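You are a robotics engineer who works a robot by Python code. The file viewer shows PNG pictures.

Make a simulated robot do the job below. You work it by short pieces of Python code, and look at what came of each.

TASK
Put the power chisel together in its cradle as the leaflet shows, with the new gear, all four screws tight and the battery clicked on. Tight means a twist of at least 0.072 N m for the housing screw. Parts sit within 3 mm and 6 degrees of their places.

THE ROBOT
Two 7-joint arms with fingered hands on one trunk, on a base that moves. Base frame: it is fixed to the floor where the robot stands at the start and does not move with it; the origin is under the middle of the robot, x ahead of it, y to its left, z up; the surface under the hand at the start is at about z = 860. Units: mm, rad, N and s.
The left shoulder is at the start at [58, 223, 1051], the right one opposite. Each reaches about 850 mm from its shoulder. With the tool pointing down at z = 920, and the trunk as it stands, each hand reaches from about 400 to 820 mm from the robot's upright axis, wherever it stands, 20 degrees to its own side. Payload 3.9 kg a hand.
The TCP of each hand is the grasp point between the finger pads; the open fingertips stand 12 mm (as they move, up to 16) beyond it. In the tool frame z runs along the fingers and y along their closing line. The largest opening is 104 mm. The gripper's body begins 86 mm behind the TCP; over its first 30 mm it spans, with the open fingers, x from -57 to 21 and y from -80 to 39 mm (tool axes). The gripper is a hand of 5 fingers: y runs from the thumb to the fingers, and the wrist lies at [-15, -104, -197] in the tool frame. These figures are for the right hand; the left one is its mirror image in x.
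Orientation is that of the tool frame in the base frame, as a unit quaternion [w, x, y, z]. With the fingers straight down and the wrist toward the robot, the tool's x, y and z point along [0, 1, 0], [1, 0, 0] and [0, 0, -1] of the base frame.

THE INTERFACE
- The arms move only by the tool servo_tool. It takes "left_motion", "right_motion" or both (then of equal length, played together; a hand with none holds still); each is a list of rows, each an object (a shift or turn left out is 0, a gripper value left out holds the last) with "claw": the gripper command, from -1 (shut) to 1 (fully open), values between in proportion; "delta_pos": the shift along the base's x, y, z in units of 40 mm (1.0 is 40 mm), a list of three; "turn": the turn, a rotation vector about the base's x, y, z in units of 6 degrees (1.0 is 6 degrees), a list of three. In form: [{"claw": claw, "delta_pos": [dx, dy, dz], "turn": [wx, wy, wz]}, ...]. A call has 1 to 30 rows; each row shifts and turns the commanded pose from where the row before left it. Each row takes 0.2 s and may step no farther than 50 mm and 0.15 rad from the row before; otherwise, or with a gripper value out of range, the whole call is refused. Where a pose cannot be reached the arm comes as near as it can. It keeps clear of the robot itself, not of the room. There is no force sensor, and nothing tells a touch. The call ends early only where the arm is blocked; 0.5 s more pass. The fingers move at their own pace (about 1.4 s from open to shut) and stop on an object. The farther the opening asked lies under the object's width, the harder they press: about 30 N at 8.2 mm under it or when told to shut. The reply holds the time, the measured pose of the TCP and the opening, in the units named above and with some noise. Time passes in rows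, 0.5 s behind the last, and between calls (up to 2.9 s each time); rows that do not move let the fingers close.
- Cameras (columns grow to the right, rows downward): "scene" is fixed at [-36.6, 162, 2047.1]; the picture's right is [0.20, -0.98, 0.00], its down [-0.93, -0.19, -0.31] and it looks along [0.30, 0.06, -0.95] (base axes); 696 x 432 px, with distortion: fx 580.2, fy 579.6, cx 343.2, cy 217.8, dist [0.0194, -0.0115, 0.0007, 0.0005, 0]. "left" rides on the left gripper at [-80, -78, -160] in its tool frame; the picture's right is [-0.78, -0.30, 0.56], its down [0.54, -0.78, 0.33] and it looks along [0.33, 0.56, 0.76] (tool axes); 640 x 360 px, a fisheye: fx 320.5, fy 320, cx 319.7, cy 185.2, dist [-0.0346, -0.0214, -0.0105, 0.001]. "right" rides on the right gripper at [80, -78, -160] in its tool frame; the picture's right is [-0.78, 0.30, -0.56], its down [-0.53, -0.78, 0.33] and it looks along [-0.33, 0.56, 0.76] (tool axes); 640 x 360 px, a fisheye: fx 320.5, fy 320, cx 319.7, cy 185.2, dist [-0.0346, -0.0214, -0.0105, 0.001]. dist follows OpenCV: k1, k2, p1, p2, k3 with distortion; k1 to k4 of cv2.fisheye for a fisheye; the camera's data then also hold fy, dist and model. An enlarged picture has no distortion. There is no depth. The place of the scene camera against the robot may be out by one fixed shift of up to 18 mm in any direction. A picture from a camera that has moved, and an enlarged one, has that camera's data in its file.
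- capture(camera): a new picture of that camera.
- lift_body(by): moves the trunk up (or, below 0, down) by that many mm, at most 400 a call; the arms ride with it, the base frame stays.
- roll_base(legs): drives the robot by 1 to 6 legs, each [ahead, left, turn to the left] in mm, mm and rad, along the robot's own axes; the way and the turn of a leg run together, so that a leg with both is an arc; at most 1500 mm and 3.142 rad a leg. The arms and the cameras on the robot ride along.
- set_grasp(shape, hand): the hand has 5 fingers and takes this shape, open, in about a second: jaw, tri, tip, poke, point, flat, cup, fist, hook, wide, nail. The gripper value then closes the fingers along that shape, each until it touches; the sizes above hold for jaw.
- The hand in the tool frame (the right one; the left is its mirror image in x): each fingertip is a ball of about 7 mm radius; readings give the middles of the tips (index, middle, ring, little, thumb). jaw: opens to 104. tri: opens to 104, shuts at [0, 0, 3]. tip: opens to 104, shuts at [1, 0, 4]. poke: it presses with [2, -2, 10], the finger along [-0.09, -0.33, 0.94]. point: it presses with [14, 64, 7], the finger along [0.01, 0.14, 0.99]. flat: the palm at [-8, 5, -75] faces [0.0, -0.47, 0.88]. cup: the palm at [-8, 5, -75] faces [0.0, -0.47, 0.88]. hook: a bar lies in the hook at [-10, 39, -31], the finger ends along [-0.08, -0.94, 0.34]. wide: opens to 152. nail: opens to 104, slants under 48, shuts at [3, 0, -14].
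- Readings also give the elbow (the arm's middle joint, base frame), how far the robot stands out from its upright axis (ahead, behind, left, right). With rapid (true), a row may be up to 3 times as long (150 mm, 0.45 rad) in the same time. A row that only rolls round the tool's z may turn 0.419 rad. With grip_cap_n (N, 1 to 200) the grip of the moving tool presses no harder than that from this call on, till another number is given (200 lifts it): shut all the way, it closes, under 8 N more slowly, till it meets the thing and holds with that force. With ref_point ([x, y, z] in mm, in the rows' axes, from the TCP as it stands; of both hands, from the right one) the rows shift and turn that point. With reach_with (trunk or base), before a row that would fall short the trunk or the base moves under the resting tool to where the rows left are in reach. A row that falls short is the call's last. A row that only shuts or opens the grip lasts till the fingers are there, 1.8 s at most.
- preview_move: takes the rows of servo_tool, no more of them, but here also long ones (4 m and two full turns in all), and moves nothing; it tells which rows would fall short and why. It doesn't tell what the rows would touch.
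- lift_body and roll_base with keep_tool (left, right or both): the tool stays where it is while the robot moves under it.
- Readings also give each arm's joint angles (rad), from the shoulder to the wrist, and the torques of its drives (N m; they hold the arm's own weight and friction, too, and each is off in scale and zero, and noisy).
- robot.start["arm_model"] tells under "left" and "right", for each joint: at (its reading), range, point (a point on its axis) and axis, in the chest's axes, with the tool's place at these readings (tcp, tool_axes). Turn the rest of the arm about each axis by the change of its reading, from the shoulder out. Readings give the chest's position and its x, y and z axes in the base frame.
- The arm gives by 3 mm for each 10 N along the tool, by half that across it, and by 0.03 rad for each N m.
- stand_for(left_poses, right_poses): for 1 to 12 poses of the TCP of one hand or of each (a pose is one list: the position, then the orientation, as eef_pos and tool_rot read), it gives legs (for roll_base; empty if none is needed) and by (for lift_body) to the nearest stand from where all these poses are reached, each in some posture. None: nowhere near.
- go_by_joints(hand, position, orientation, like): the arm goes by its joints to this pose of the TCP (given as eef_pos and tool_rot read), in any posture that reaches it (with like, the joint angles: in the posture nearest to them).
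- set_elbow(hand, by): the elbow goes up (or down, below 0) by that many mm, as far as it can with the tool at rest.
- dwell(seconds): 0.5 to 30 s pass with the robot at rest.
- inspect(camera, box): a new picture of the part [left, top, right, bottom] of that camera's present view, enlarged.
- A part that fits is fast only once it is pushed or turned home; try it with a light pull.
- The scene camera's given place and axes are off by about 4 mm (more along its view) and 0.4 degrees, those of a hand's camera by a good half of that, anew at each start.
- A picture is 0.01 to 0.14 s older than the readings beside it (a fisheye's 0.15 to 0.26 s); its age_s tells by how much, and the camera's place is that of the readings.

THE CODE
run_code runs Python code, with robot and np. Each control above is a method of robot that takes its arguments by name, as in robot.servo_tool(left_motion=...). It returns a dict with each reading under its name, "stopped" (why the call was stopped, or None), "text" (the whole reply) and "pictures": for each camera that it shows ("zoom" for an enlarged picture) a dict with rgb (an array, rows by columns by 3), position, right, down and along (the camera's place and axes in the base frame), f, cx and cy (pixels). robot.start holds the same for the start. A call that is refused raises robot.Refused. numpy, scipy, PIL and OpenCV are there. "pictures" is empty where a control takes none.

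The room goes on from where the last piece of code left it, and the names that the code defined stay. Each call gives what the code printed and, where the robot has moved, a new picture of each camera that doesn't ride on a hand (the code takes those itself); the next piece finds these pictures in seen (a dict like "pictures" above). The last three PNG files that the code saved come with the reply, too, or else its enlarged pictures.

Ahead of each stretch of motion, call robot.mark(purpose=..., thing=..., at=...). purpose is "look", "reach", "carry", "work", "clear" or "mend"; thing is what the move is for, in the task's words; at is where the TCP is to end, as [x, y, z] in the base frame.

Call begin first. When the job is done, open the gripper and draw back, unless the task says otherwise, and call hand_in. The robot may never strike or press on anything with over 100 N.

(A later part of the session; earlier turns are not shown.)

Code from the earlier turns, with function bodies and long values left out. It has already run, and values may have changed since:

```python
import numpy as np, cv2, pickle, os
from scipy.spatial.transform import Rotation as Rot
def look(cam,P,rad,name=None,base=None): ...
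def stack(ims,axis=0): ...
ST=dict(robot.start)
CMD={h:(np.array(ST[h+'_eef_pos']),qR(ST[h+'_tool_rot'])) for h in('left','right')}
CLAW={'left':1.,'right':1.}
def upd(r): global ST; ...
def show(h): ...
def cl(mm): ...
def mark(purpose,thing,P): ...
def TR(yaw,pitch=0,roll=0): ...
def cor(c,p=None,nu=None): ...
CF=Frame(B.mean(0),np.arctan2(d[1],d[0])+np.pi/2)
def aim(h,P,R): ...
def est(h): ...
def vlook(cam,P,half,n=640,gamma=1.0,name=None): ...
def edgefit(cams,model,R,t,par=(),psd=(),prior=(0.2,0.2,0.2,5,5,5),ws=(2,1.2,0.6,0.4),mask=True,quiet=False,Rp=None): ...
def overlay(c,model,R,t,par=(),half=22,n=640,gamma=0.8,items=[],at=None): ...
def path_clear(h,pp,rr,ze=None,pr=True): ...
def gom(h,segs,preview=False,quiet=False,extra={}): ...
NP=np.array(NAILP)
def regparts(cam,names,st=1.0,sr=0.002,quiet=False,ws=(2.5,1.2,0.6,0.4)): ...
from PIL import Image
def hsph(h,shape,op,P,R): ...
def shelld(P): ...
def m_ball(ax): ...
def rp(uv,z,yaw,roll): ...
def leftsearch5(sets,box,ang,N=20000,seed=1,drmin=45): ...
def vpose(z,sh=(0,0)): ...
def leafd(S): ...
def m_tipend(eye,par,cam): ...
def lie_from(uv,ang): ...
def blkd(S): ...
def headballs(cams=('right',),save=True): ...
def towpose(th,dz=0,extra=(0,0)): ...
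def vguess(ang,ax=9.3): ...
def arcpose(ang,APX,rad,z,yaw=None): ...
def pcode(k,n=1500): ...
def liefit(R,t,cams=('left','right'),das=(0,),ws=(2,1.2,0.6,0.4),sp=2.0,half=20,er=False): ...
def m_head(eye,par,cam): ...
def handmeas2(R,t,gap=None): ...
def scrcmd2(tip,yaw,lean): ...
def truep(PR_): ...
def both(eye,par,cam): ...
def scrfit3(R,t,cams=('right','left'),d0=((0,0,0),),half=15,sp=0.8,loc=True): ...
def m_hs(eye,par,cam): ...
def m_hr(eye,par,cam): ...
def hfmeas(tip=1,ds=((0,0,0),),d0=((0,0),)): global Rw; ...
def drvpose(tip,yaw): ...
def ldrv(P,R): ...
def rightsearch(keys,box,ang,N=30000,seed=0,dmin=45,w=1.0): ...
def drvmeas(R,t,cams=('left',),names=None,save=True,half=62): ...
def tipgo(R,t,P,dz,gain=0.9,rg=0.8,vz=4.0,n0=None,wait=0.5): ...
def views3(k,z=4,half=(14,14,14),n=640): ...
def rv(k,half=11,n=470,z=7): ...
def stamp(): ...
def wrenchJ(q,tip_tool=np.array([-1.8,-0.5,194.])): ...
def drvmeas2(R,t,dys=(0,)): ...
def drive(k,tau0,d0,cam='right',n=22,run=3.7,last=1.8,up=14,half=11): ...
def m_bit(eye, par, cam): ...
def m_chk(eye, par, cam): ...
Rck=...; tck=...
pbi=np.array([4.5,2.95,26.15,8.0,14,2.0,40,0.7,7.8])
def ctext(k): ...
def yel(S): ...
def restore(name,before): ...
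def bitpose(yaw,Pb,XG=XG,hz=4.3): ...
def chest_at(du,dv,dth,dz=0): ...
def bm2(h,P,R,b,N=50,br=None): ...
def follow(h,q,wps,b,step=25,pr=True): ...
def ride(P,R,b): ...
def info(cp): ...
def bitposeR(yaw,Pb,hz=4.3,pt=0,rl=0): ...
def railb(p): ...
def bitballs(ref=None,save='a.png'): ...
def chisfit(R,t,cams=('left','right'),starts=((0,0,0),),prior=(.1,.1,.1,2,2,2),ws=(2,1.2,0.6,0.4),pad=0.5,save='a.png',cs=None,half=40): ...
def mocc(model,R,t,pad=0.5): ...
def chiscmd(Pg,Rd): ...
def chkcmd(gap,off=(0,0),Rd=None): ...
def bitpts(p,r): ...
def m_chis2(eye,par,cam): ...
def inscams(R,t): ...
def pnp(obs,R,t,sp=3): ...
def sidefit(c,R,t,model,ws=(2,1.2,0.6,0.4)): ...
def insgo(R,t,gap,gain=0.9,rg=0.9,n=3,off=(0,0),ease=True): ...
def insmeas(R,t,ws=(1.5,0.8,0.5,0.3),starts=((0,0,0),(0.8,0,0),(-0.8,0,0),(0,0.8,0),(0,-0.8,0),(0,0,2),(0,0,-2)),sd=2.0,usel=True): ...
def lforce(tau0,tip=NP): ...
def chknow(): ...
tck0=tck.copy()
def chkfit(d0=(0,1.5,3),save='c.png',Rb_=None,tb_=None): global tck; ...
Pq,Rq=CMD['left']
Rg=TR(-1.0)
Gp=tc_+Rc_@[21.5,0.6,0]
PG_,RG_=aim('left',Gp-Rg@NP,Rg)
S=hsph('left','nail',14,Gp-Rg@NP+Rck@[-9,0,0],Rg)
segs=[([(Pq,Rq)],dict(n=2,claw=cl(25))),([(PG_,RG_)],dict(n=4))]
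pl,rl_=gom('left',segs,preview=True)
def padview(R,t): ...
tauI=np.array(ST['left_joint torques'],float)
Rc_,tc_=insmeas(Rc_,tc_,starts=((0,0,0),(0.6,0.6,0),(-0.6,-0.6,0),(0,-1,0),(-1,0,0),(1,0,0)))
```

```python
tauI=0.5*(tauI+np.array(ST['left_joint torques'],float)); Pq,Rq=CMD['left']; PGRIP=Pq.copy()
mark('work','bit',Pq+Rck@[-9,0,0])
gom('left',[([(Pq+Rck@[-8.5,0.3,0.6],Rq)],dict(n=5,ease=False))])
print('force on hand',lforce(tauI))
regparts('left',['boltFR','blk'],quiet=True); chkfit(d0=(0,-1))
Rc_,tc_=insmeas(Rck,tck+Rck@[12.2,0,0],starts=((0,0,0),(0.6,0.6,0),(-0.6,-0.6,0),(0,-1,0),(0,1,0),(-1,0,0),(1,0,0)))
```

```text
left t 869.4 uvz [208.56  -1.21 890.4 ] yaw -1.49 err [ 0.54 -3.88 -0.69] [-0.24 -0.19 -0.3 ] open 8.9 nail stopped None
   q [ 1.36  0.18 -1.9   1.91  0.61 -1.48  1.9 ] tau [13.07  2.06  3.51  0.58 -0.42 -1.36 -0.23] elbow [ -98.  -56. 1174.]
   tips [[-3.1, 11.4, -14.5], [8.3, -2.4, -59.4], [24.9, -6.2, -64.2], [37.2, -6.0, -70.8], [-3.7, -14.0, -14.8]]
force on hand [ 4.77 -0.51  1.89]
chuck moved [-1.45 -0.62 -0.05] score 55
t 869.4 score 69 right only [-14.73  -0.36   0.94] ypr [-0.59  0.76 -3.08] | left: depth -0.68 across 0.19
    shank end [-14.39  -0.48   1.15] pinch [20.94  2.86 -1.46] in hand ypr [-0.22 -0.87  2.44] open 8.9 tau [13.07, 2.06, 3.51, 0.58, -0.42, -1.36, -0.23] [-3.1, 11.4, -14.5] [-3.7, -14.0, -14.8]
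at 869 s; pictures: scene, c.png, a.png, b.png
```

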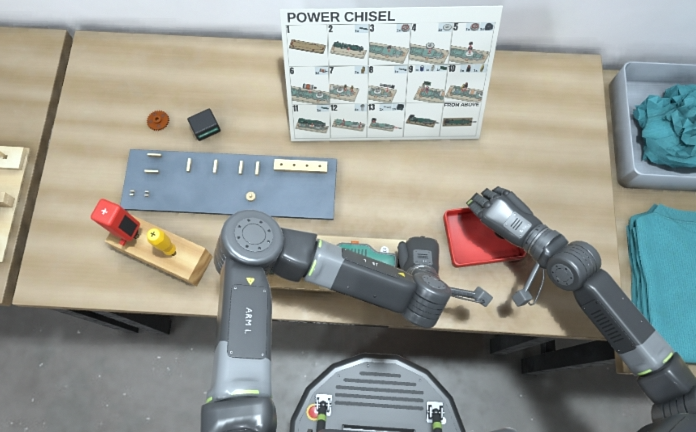

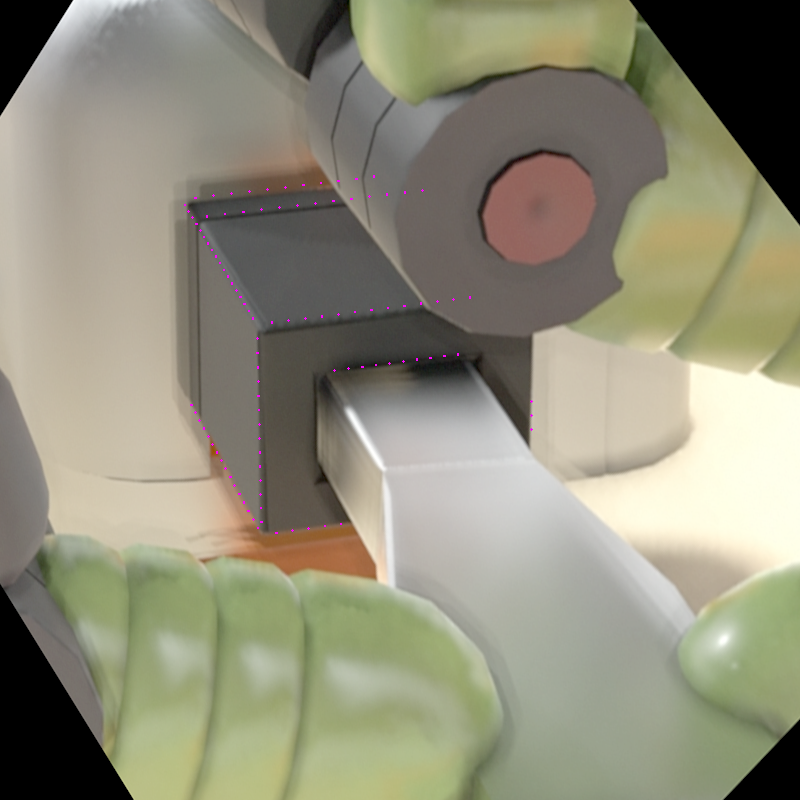

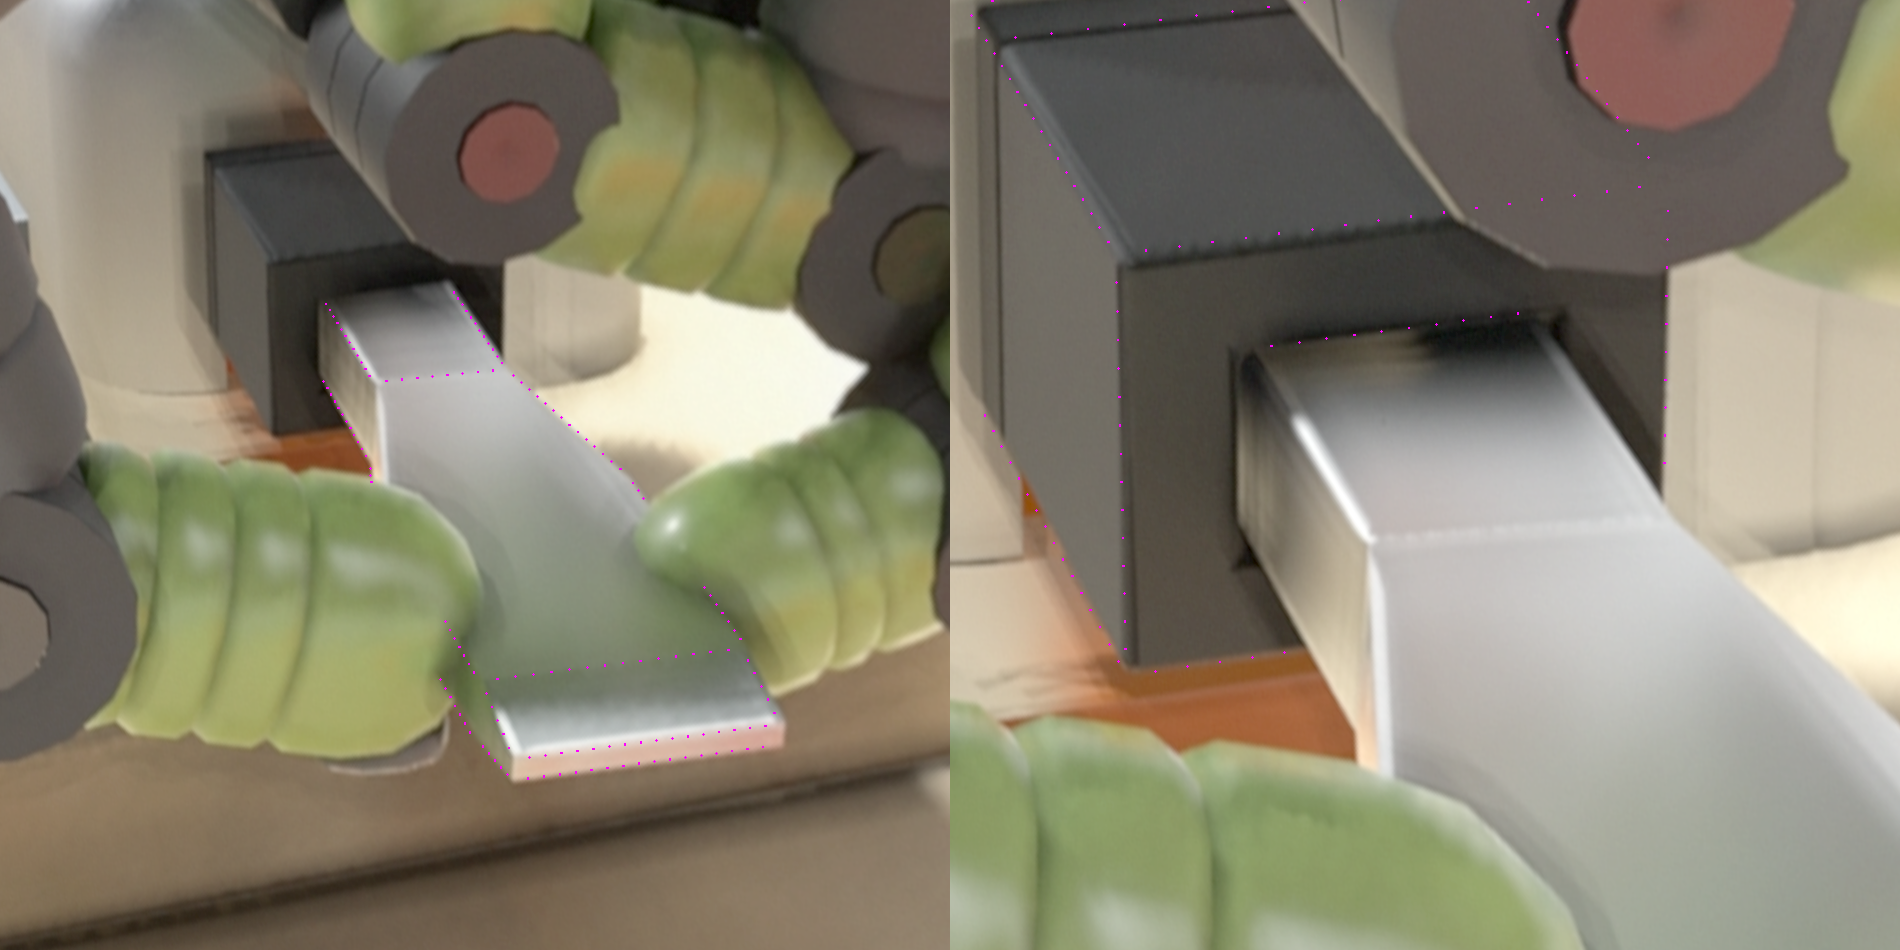

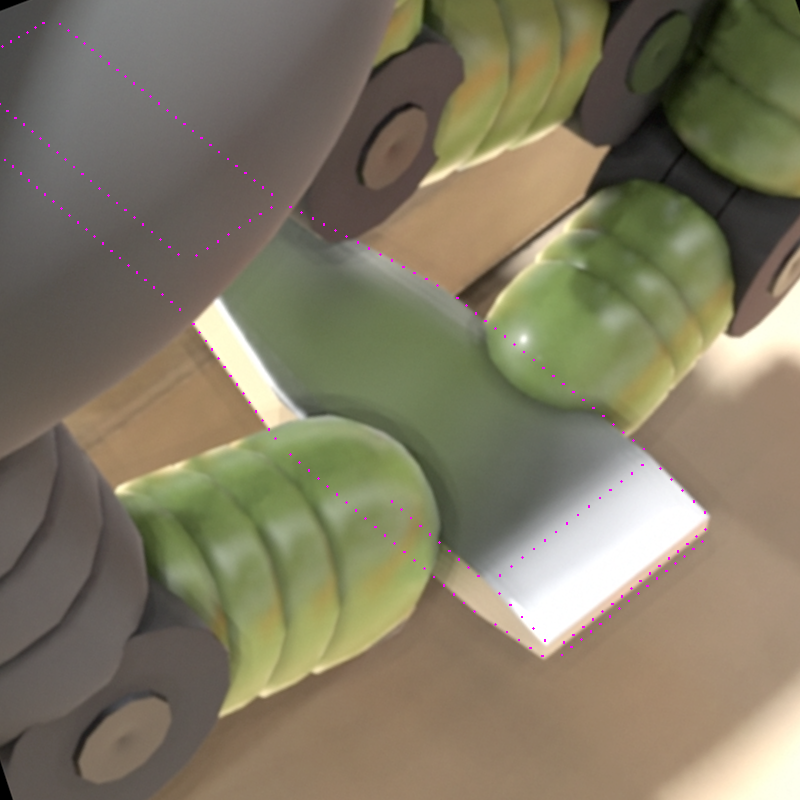

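```python
print(ST['time'],CF.l(CMD['left'][0]))
Pq,Rq=CMD['left']
mark('work','bit',Pq+Rck@[-5,0,0])
gom('left',[([(Pq+Rck@[-5.0,0.8,0.6],Rq)],dict(n=4,ease=False))])
print('force on hand',lforce(tauI))
regparts('left',['boltFR','blk'],quiet=True); chkfit(d0=(-1,-2))
Rc_,tc_=insmeas(Rck,tck+Rck@[12.2,0,0],starts=((0,0,0),(0.6,0.6,0),(-0.6,-0.6,0),(0,-1,0),(0,1,0),(-1,-1.4,0),(1,0,0)))
```

```text
869.4 [208.02   2.67 891.09]
left t 870.6 uvz [200.94   1.3  891.  ] yaw -1.49 err [-2.09 -2.23 -0.69] [-0.24 -0.19 -0.3 ] open 8.0 nail stopped None
   q [ 1.36  0.2  -1.9   1.92  0.61 -1.47  1.89] tau [13.85  1.58  3.83  0.63 -0.38 -1.49 -0.19] elbow [-106.  -55. 1177.]
   tips [[-4.2, 8.2, -14.8], [8.3, -2.4, -59.4], [24.9, -6.2, -64.2], [37.2, -6.0, -70.8], [-4.3, -13.1, -15.8]]
force on hand [5.48 0.37 0.04]
chuck moved [-2.49 -0.6  -0.04] score 65
t 870.6 score 67 right only [-14.34  -0.79   1.37] ypr [-0.29  0.1  -3.31] | left: depth 0.49 across 0.07
    shank end [-14.58  -0.71   1.22] pinch [16.69  2.61 -0.5 ] in hand ypr [-0.42 -0.01  2.72] open 8.0 tau [13.85, 1.58, 3.83, 0.63, -0.38, -1.49, -0.19] [-4.2, 8.2, -14.8] [-4.3, -13.1, -15.8]
at 871 s; pictures: scene, c.png, a.png, b.png
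```

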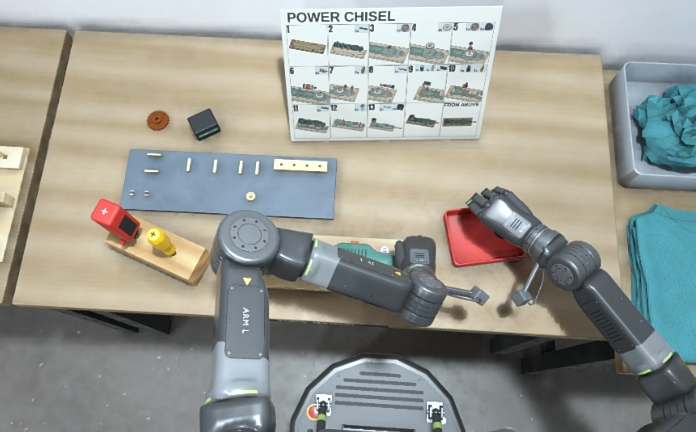

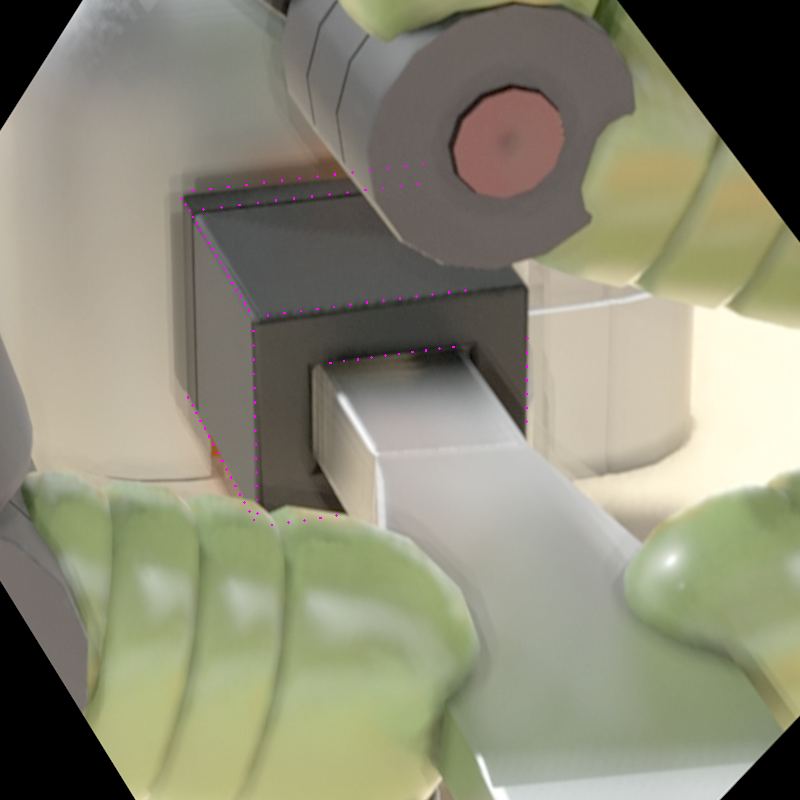

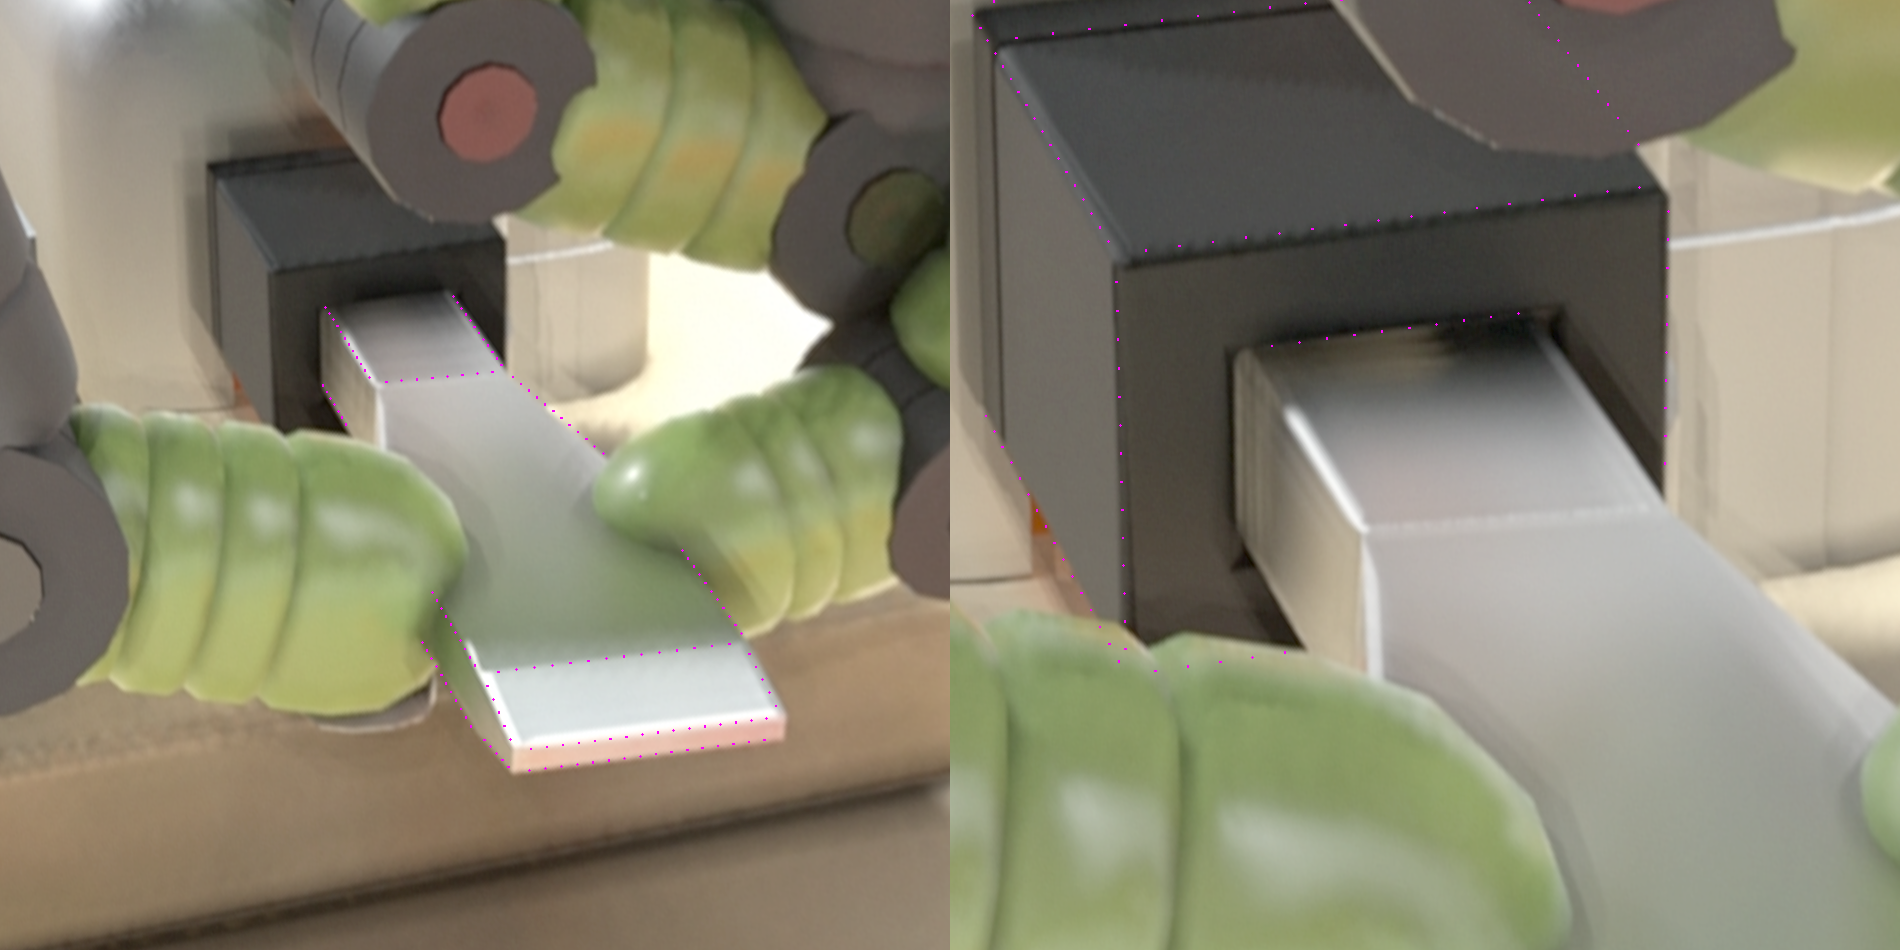

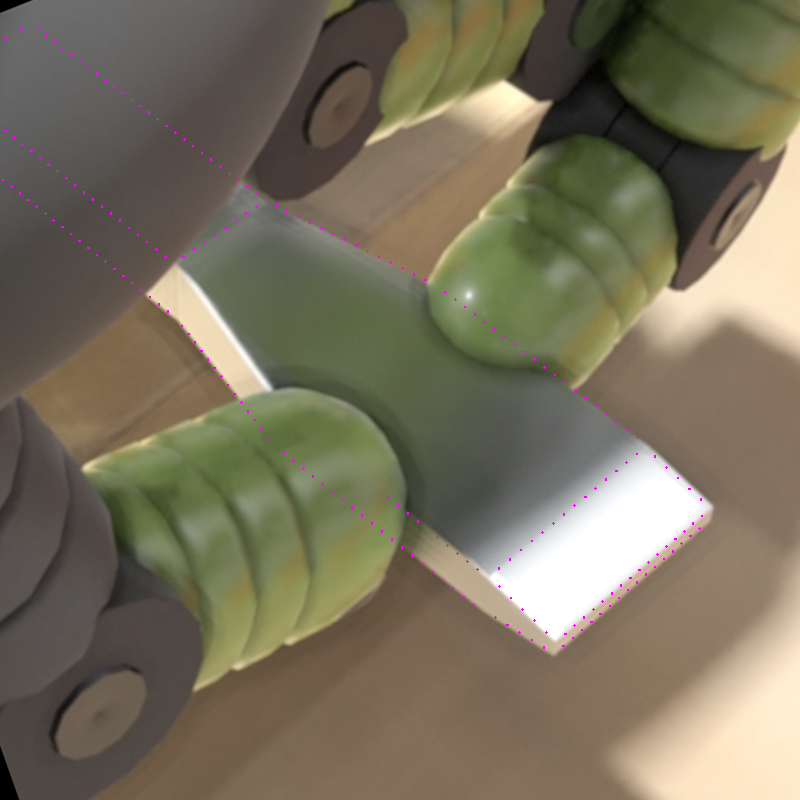

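```python
Pq,Rq=CMD['left']
mark('work','bit',Pq+Rck@[9,0,0])
gom('left',[([(Pq+Rck@[9.0,0.3,-0.3],Rq)],dict(n=5,ease=False))])
print('force on hand',lforce(tauI))
regparts('left',['boltFR','blk'],quiet=True); chkfit(d0=(-2,-0.5,1,2))
Rc_,tc_=insmeas(Rck,tck+Rck@[13.5,0,0],starts=((0,0,0),(0.6,0.8,0),(-0.6,-0.8,0),(1.2,1.6,0),(1.8,2.4,0),(0,1,0)))
```

```text
left t 872.0 uvz [208.2    0.46 890.6 ] yaw -1.16 err [-3.84 -3.26 -0.79] [-0.24 -0.19  0.02] open 4.9 nail stopped None
   q [ 1.37  0.17 -1.9   1.9   0.62 -1.48  1.9 ] tau [13.85 -1.36  5.17  1.08 -1.02 -0.23  0.03] elbow [ -94.  -57. 1174.]
   tips [[-3.7, 6.9, -15.2], [8.3, -2.4, -59.4], [25.0, -4.4, -64.9], [37.2, -6.0, -70.8], [-2.7, -11.5, -16.3]]
force on hand [-1.47 -1.09  1.04]
chuck moved [1.42 0.45 0.  ] score 56
t 872.0 score 55 right only [-11.38  -0.91   0.57] ypr [ 0.38 -0.2  -3.52] | left: depth 3.26 across -1.42
    shank end [-12.34  -0.56  -0.06] pinch [16.33  1.31  0.01] in hand ypr [-0.93  0.32  2.95] open 4.9 tau [13.85, -1.36, 5.17, 1.08, -1.02, -0.23, 0.03] [-3.7, 6.9, -15.2] [-2.7, -11.5, -16.3]
at 872 s; pictures: scene, c.png, a.png, b.png
```

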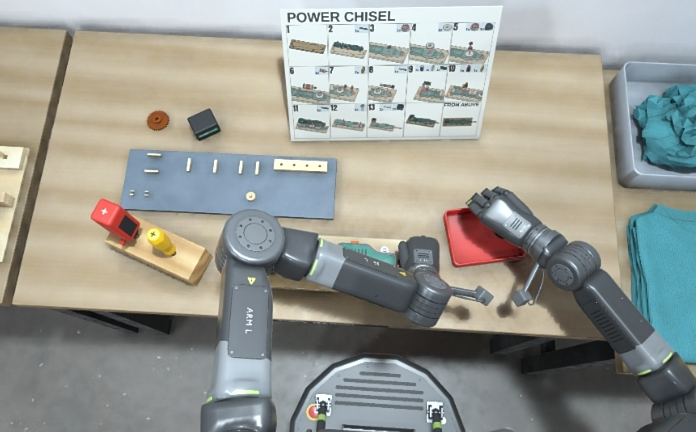

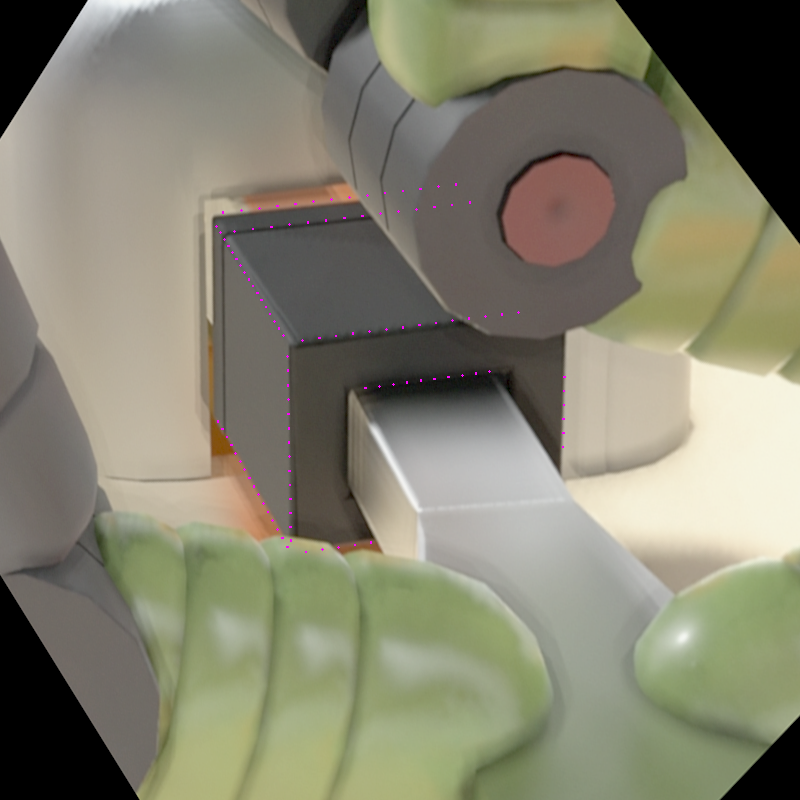

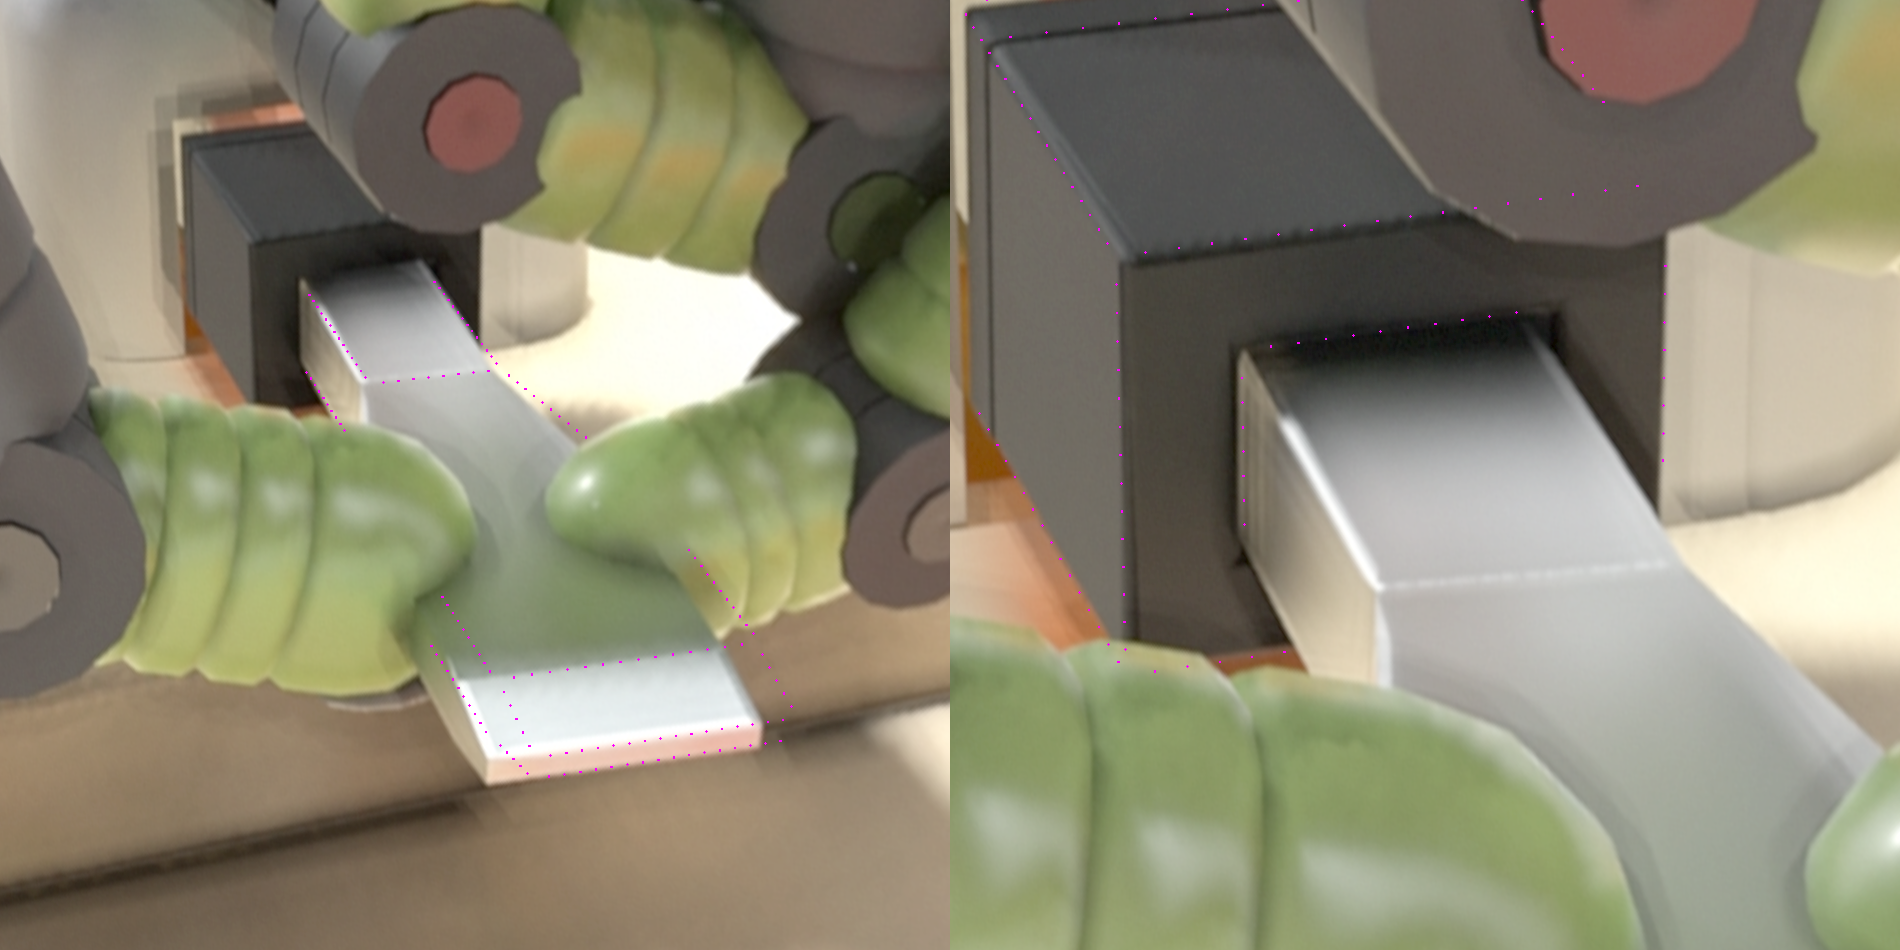

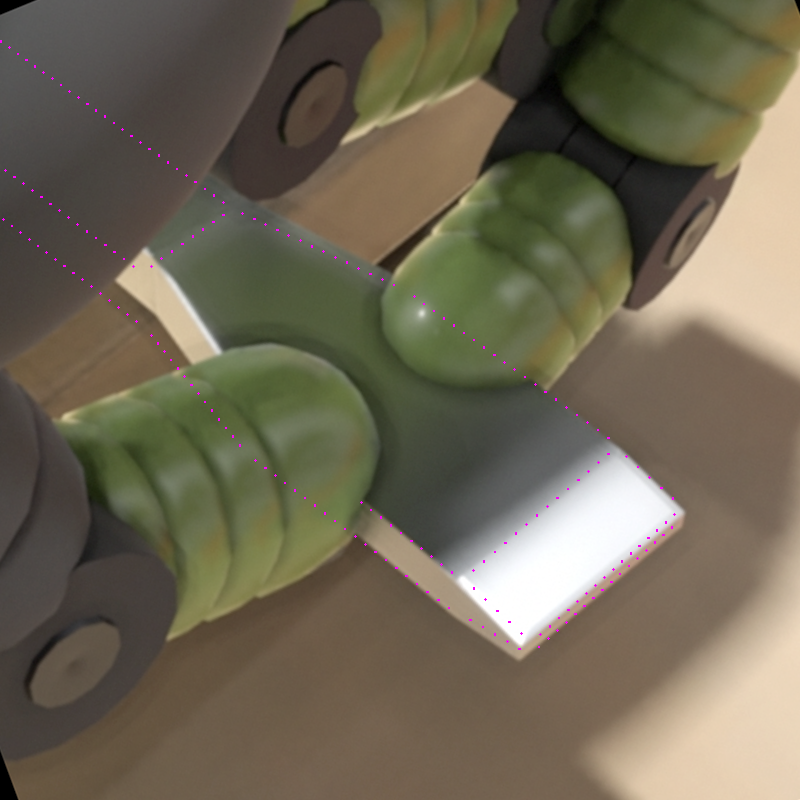

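```python
Pq,Rq=CMD['left']; pe_,Re_=est('left')
Eg=tck+Rck@[55.3,-0.6,-2.0]; d=Eg+Rck@[12,0,0]-(pe_+Re_@NP); print(CF.R.T@d)
mark('reach','bit',Pq+d)
segs=[([(Pq,Rq)],dict(n=2,claw=cl(25))),([(Pq+d,Rq)],dict(n=4))]
gom('left',segs,quiet=True)
regparts('left',['boltFR','blk'],quiet=True); chkfit(d0=(0,1.5))
Rc_,tc_=insmeas(Rck@Rot.from_euler('Y',2.4,degrees=True).as_matrix(),tck+Rck@[15.3,-0.2,-0.7],starts=((0,0,0),(0.6,0.8,0),(-0.6,-0.8,0),(0,0,-1.5),(0,1,0),(-1,0,0)))
Bs=padview(Rc_,tc_)
```

```text
[35.1  -2.06 -2.02]
chuck moved [1.63 0.56 0.02] score 32
t 874.4 score 66 right only [-12.61   0.37   0.28] ypr [-2.27  3.53 -0.35] | left: depth -0.45 across -0.37
    shank end [-12.4    0.29   0.42] pinch [49.35  2.38  1.56] in hand ypr [ 1.7  -3.5  -0.52] open 25.0 tau [14.36, -0.66, 5.23, 1.36, -0.69, -0.41, -0.06] [-3.9, 20.4, -14.2] [-1.5, -19.5, -14.9]
   index in bit axes [48.36 23.42 -1.34] by reading [50.68 22.32  1.29]
   thumb in bit axes [ 48.43 -17.18  -0.27] by reading [ 49.4  -17.63   2.21]
at 874 s; pictures: scene, c.png, a.png, b.png
```

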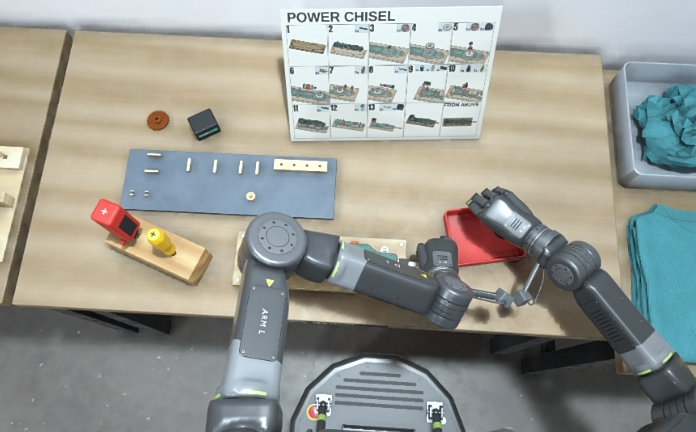

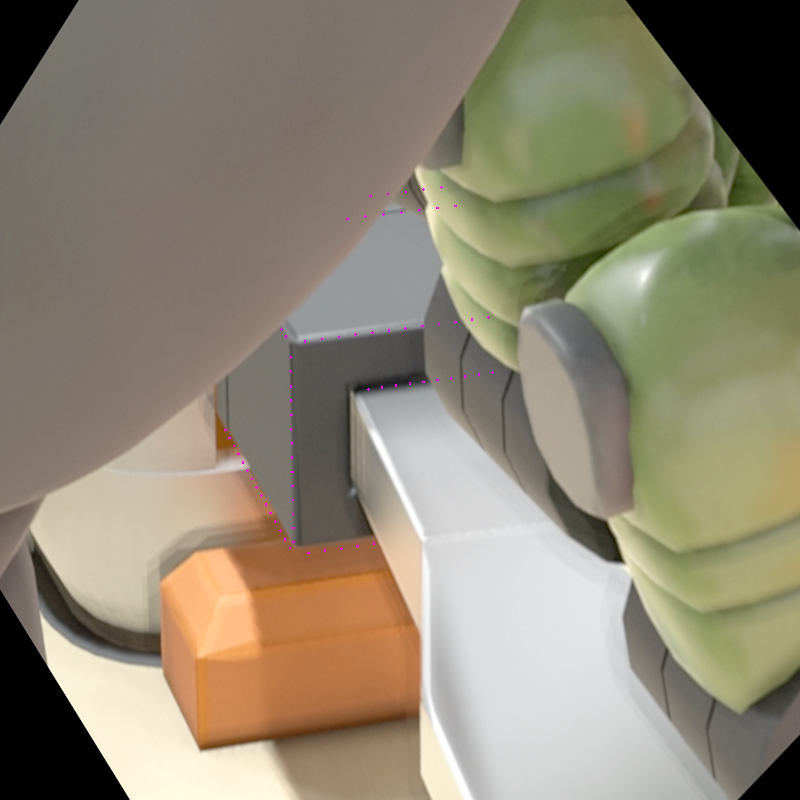

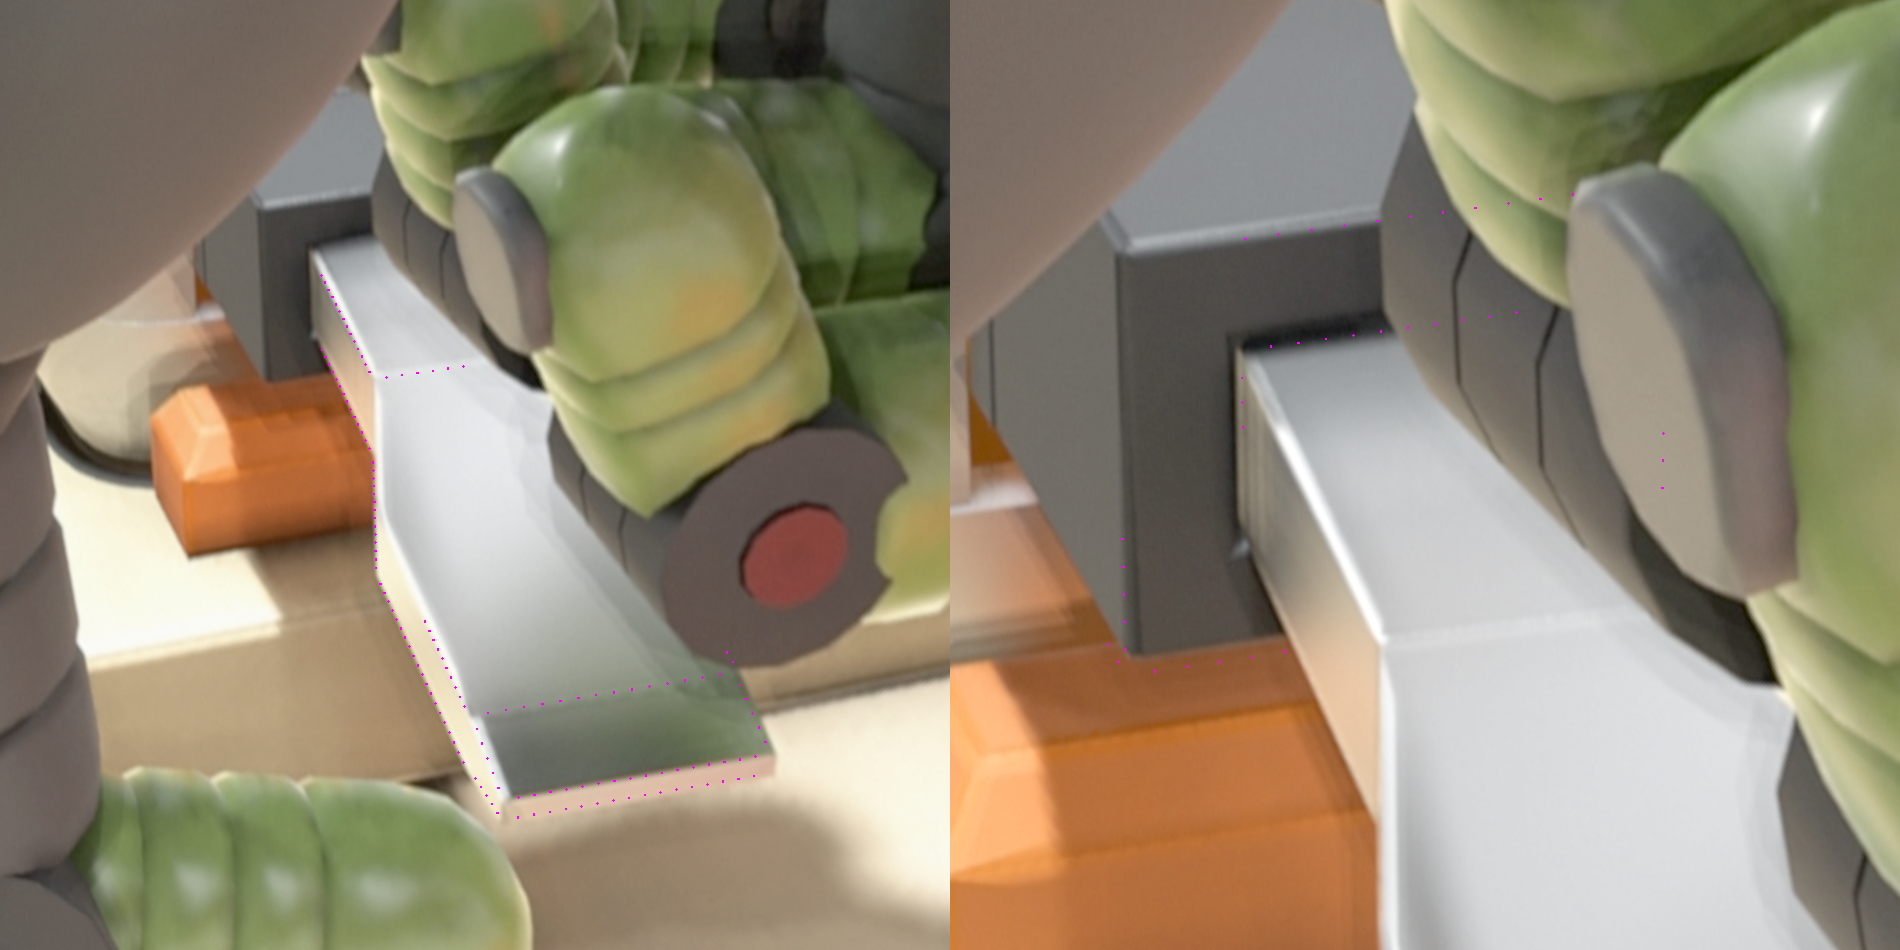

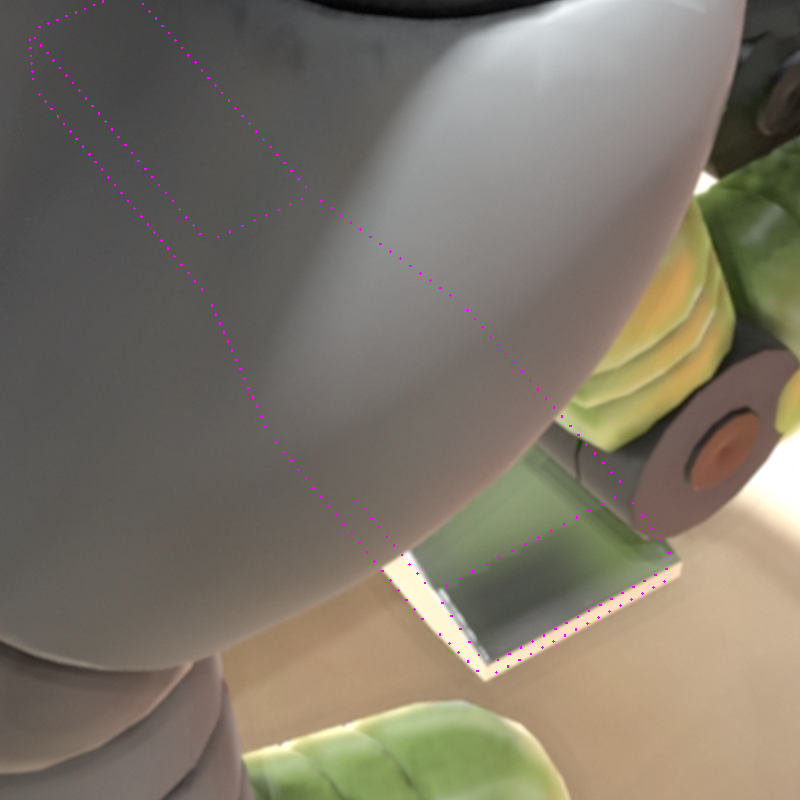

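```python
Pq,Rq=CMD['left']; d=Rck@[1.0,-0.5,0]
r=upd(robot.servo_tool(left_motion=[{'delta_pos':(d/40).tolist(),'claw':-1.0},{'claw':-1.0}],grip_cap_n=8)); CLAW['left']=-1.0; CMD['left']=(Pq+d,Rq); show('left')
regparts('left',['boltFR','blk'],quiet=True); regparts('right',['blk','boltBR','boltFR','Lnn','Lnf'],quiet=True)
Bs=padview(Rc_,tc_)
pe_,Re_=est('left'); stack([Image.fromarray(vlook(c,pe_+Re_@NP-Rck@[12,0,0],34,n=950,gamma=0.7)['rgb']) for c in('left','right')],1).save('a.png')
```

```text
left t 875.3 uvz [244.98  -1.56 887.5 ] yaw -1.24 err [-3.15 -2.71 -1.87] [-0.24 -0.19 -0.05] open 10.0 nail stopped None
   q [ 1.34  0.07 -1.88  1.8   0.64 -1.49  1.89] tau [13.88 -0.74  5.11  1.29 -0.73 -0.43 -0.04] elbow [ -62.  -55. 1170.]
   tips [[-3.3, 9.5, -12.6], [7.9, -4.0, -48.4], [25.5, -7.2, -54.6], [36.6, -9.1, -61.9], [-2.4, -14.2, -15.4]]
   index in bit axes [53.36 11.6   0.73] by reading [52.41 12.12 -0.63]
   thumb in bit axes [ 50.76 -11.01   0.48] by reading [ 52.03 -11.58   2.29]
at 876 s; pictures: scene, a.png
```

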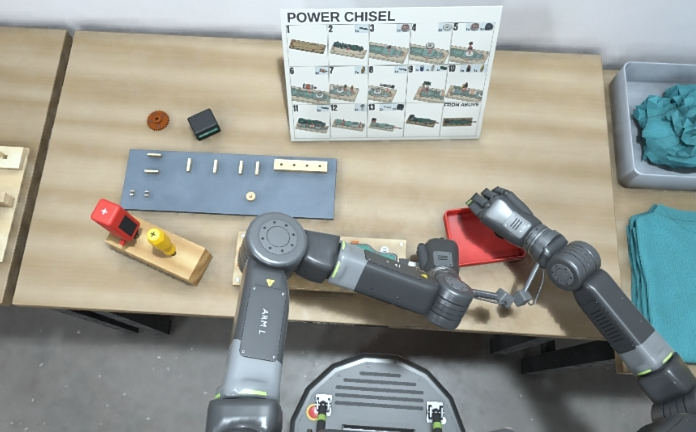

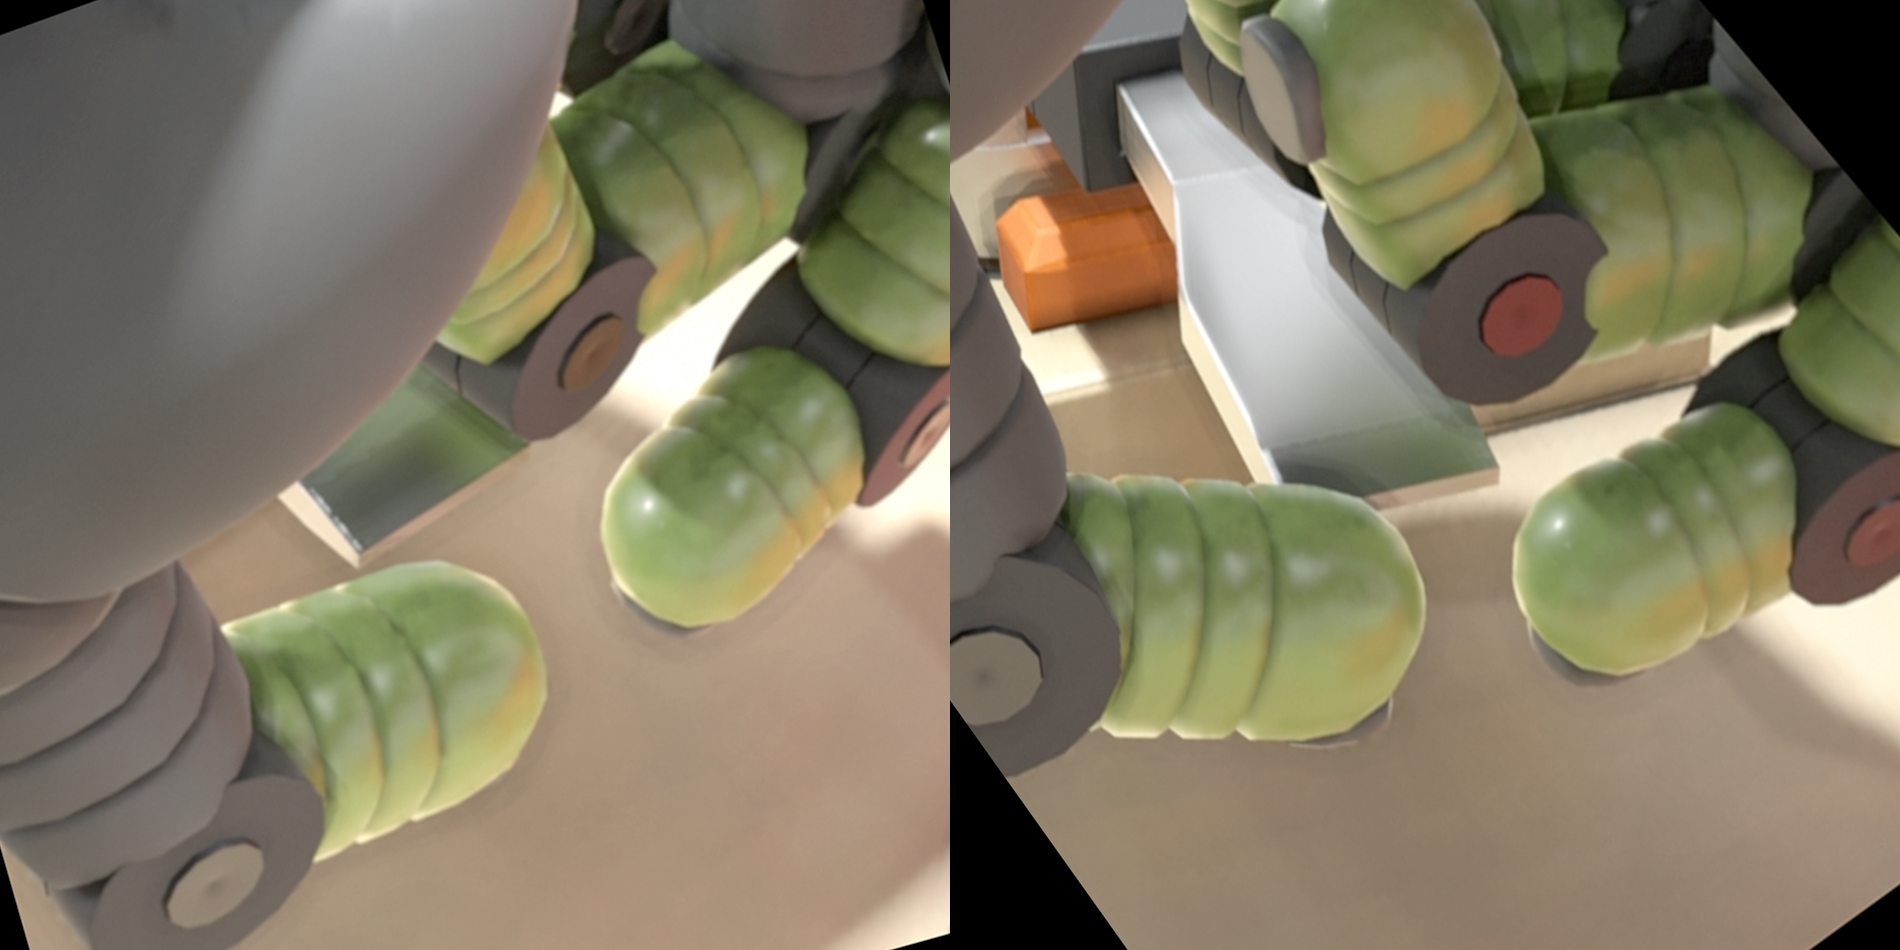

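```python
tauI=np.array([14.1,-0.3,5.25,1.3,-0.7,-0.42,-0.04]); Pq,Rq=CMD['left']; PEDGE=Pq.copy()
mark('work','bit',Pq+Rck@[-18,1.5,2.5])
gom('left',[([(Pq+Rck@[-2,0,0],Rq)],dict(n=3,ease=False)),([(Pq+Rck@[-6,0,0.3],Rq),(Pq+Rck@[-11,1.0,1.9],Rq),(Pq+Rck@[-15.5,1.4,2.4],Rq)],dict(n=6,ease=False))])
def pushview():
    print('force on hand',lforce(tauI))
    regparts('left',['boltFR','blk'],quiet=True); chkfit(d0=(-2.5,-1,0.5))
    pe_,Re_=est('left'); stack([Image.fromarray(vlook(c,pe_+Re_@NP-Rck@[22,0,0],36,n=950,gamma=0.7)['rgb']) for c in('left','right')],1).save('a.png')
    cR_,cK,cL,mk=inscams(Rck,tck+Rck@[12.2,0,0]); overlay(cK,m_chis2,Rck,tck+Rck@[12.2,0,0],pbi,half=14,n=950,at=tck+Rck@[3,0,0],gamma=0.6).save('b.png')
pushview()
```

```text
left t 877.7 uvz [232.    -1.22 891.9 ] yaw -1.49 err [-0.65 -3.95  0.13] [-0.24 -0.19 -0.3 ] open 0.0 nail stopped None
   q [ 1.36  0.11 -1.89  1.84  0.64 -1.48  1.9 ] tau [13.99  2.29  3.65  0.7  -0.21 -1.61 -0.25] elbow [ -73.  -51. 1172.]
   tips [[-2.9, 2.8, -14.1], [8.4, -3.0, -57.7], [25.2, -4.5, -64.8], [37.1, -5.3, -70.3], [-3.5, -6.9, -15.5]]
force on hand [ 6.25  0.39 -0.04]
chuck moved [-1.49 -0.44 -0.03] score 9
at 878 s; pictures: scene, c.png, a.png, b.png
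```

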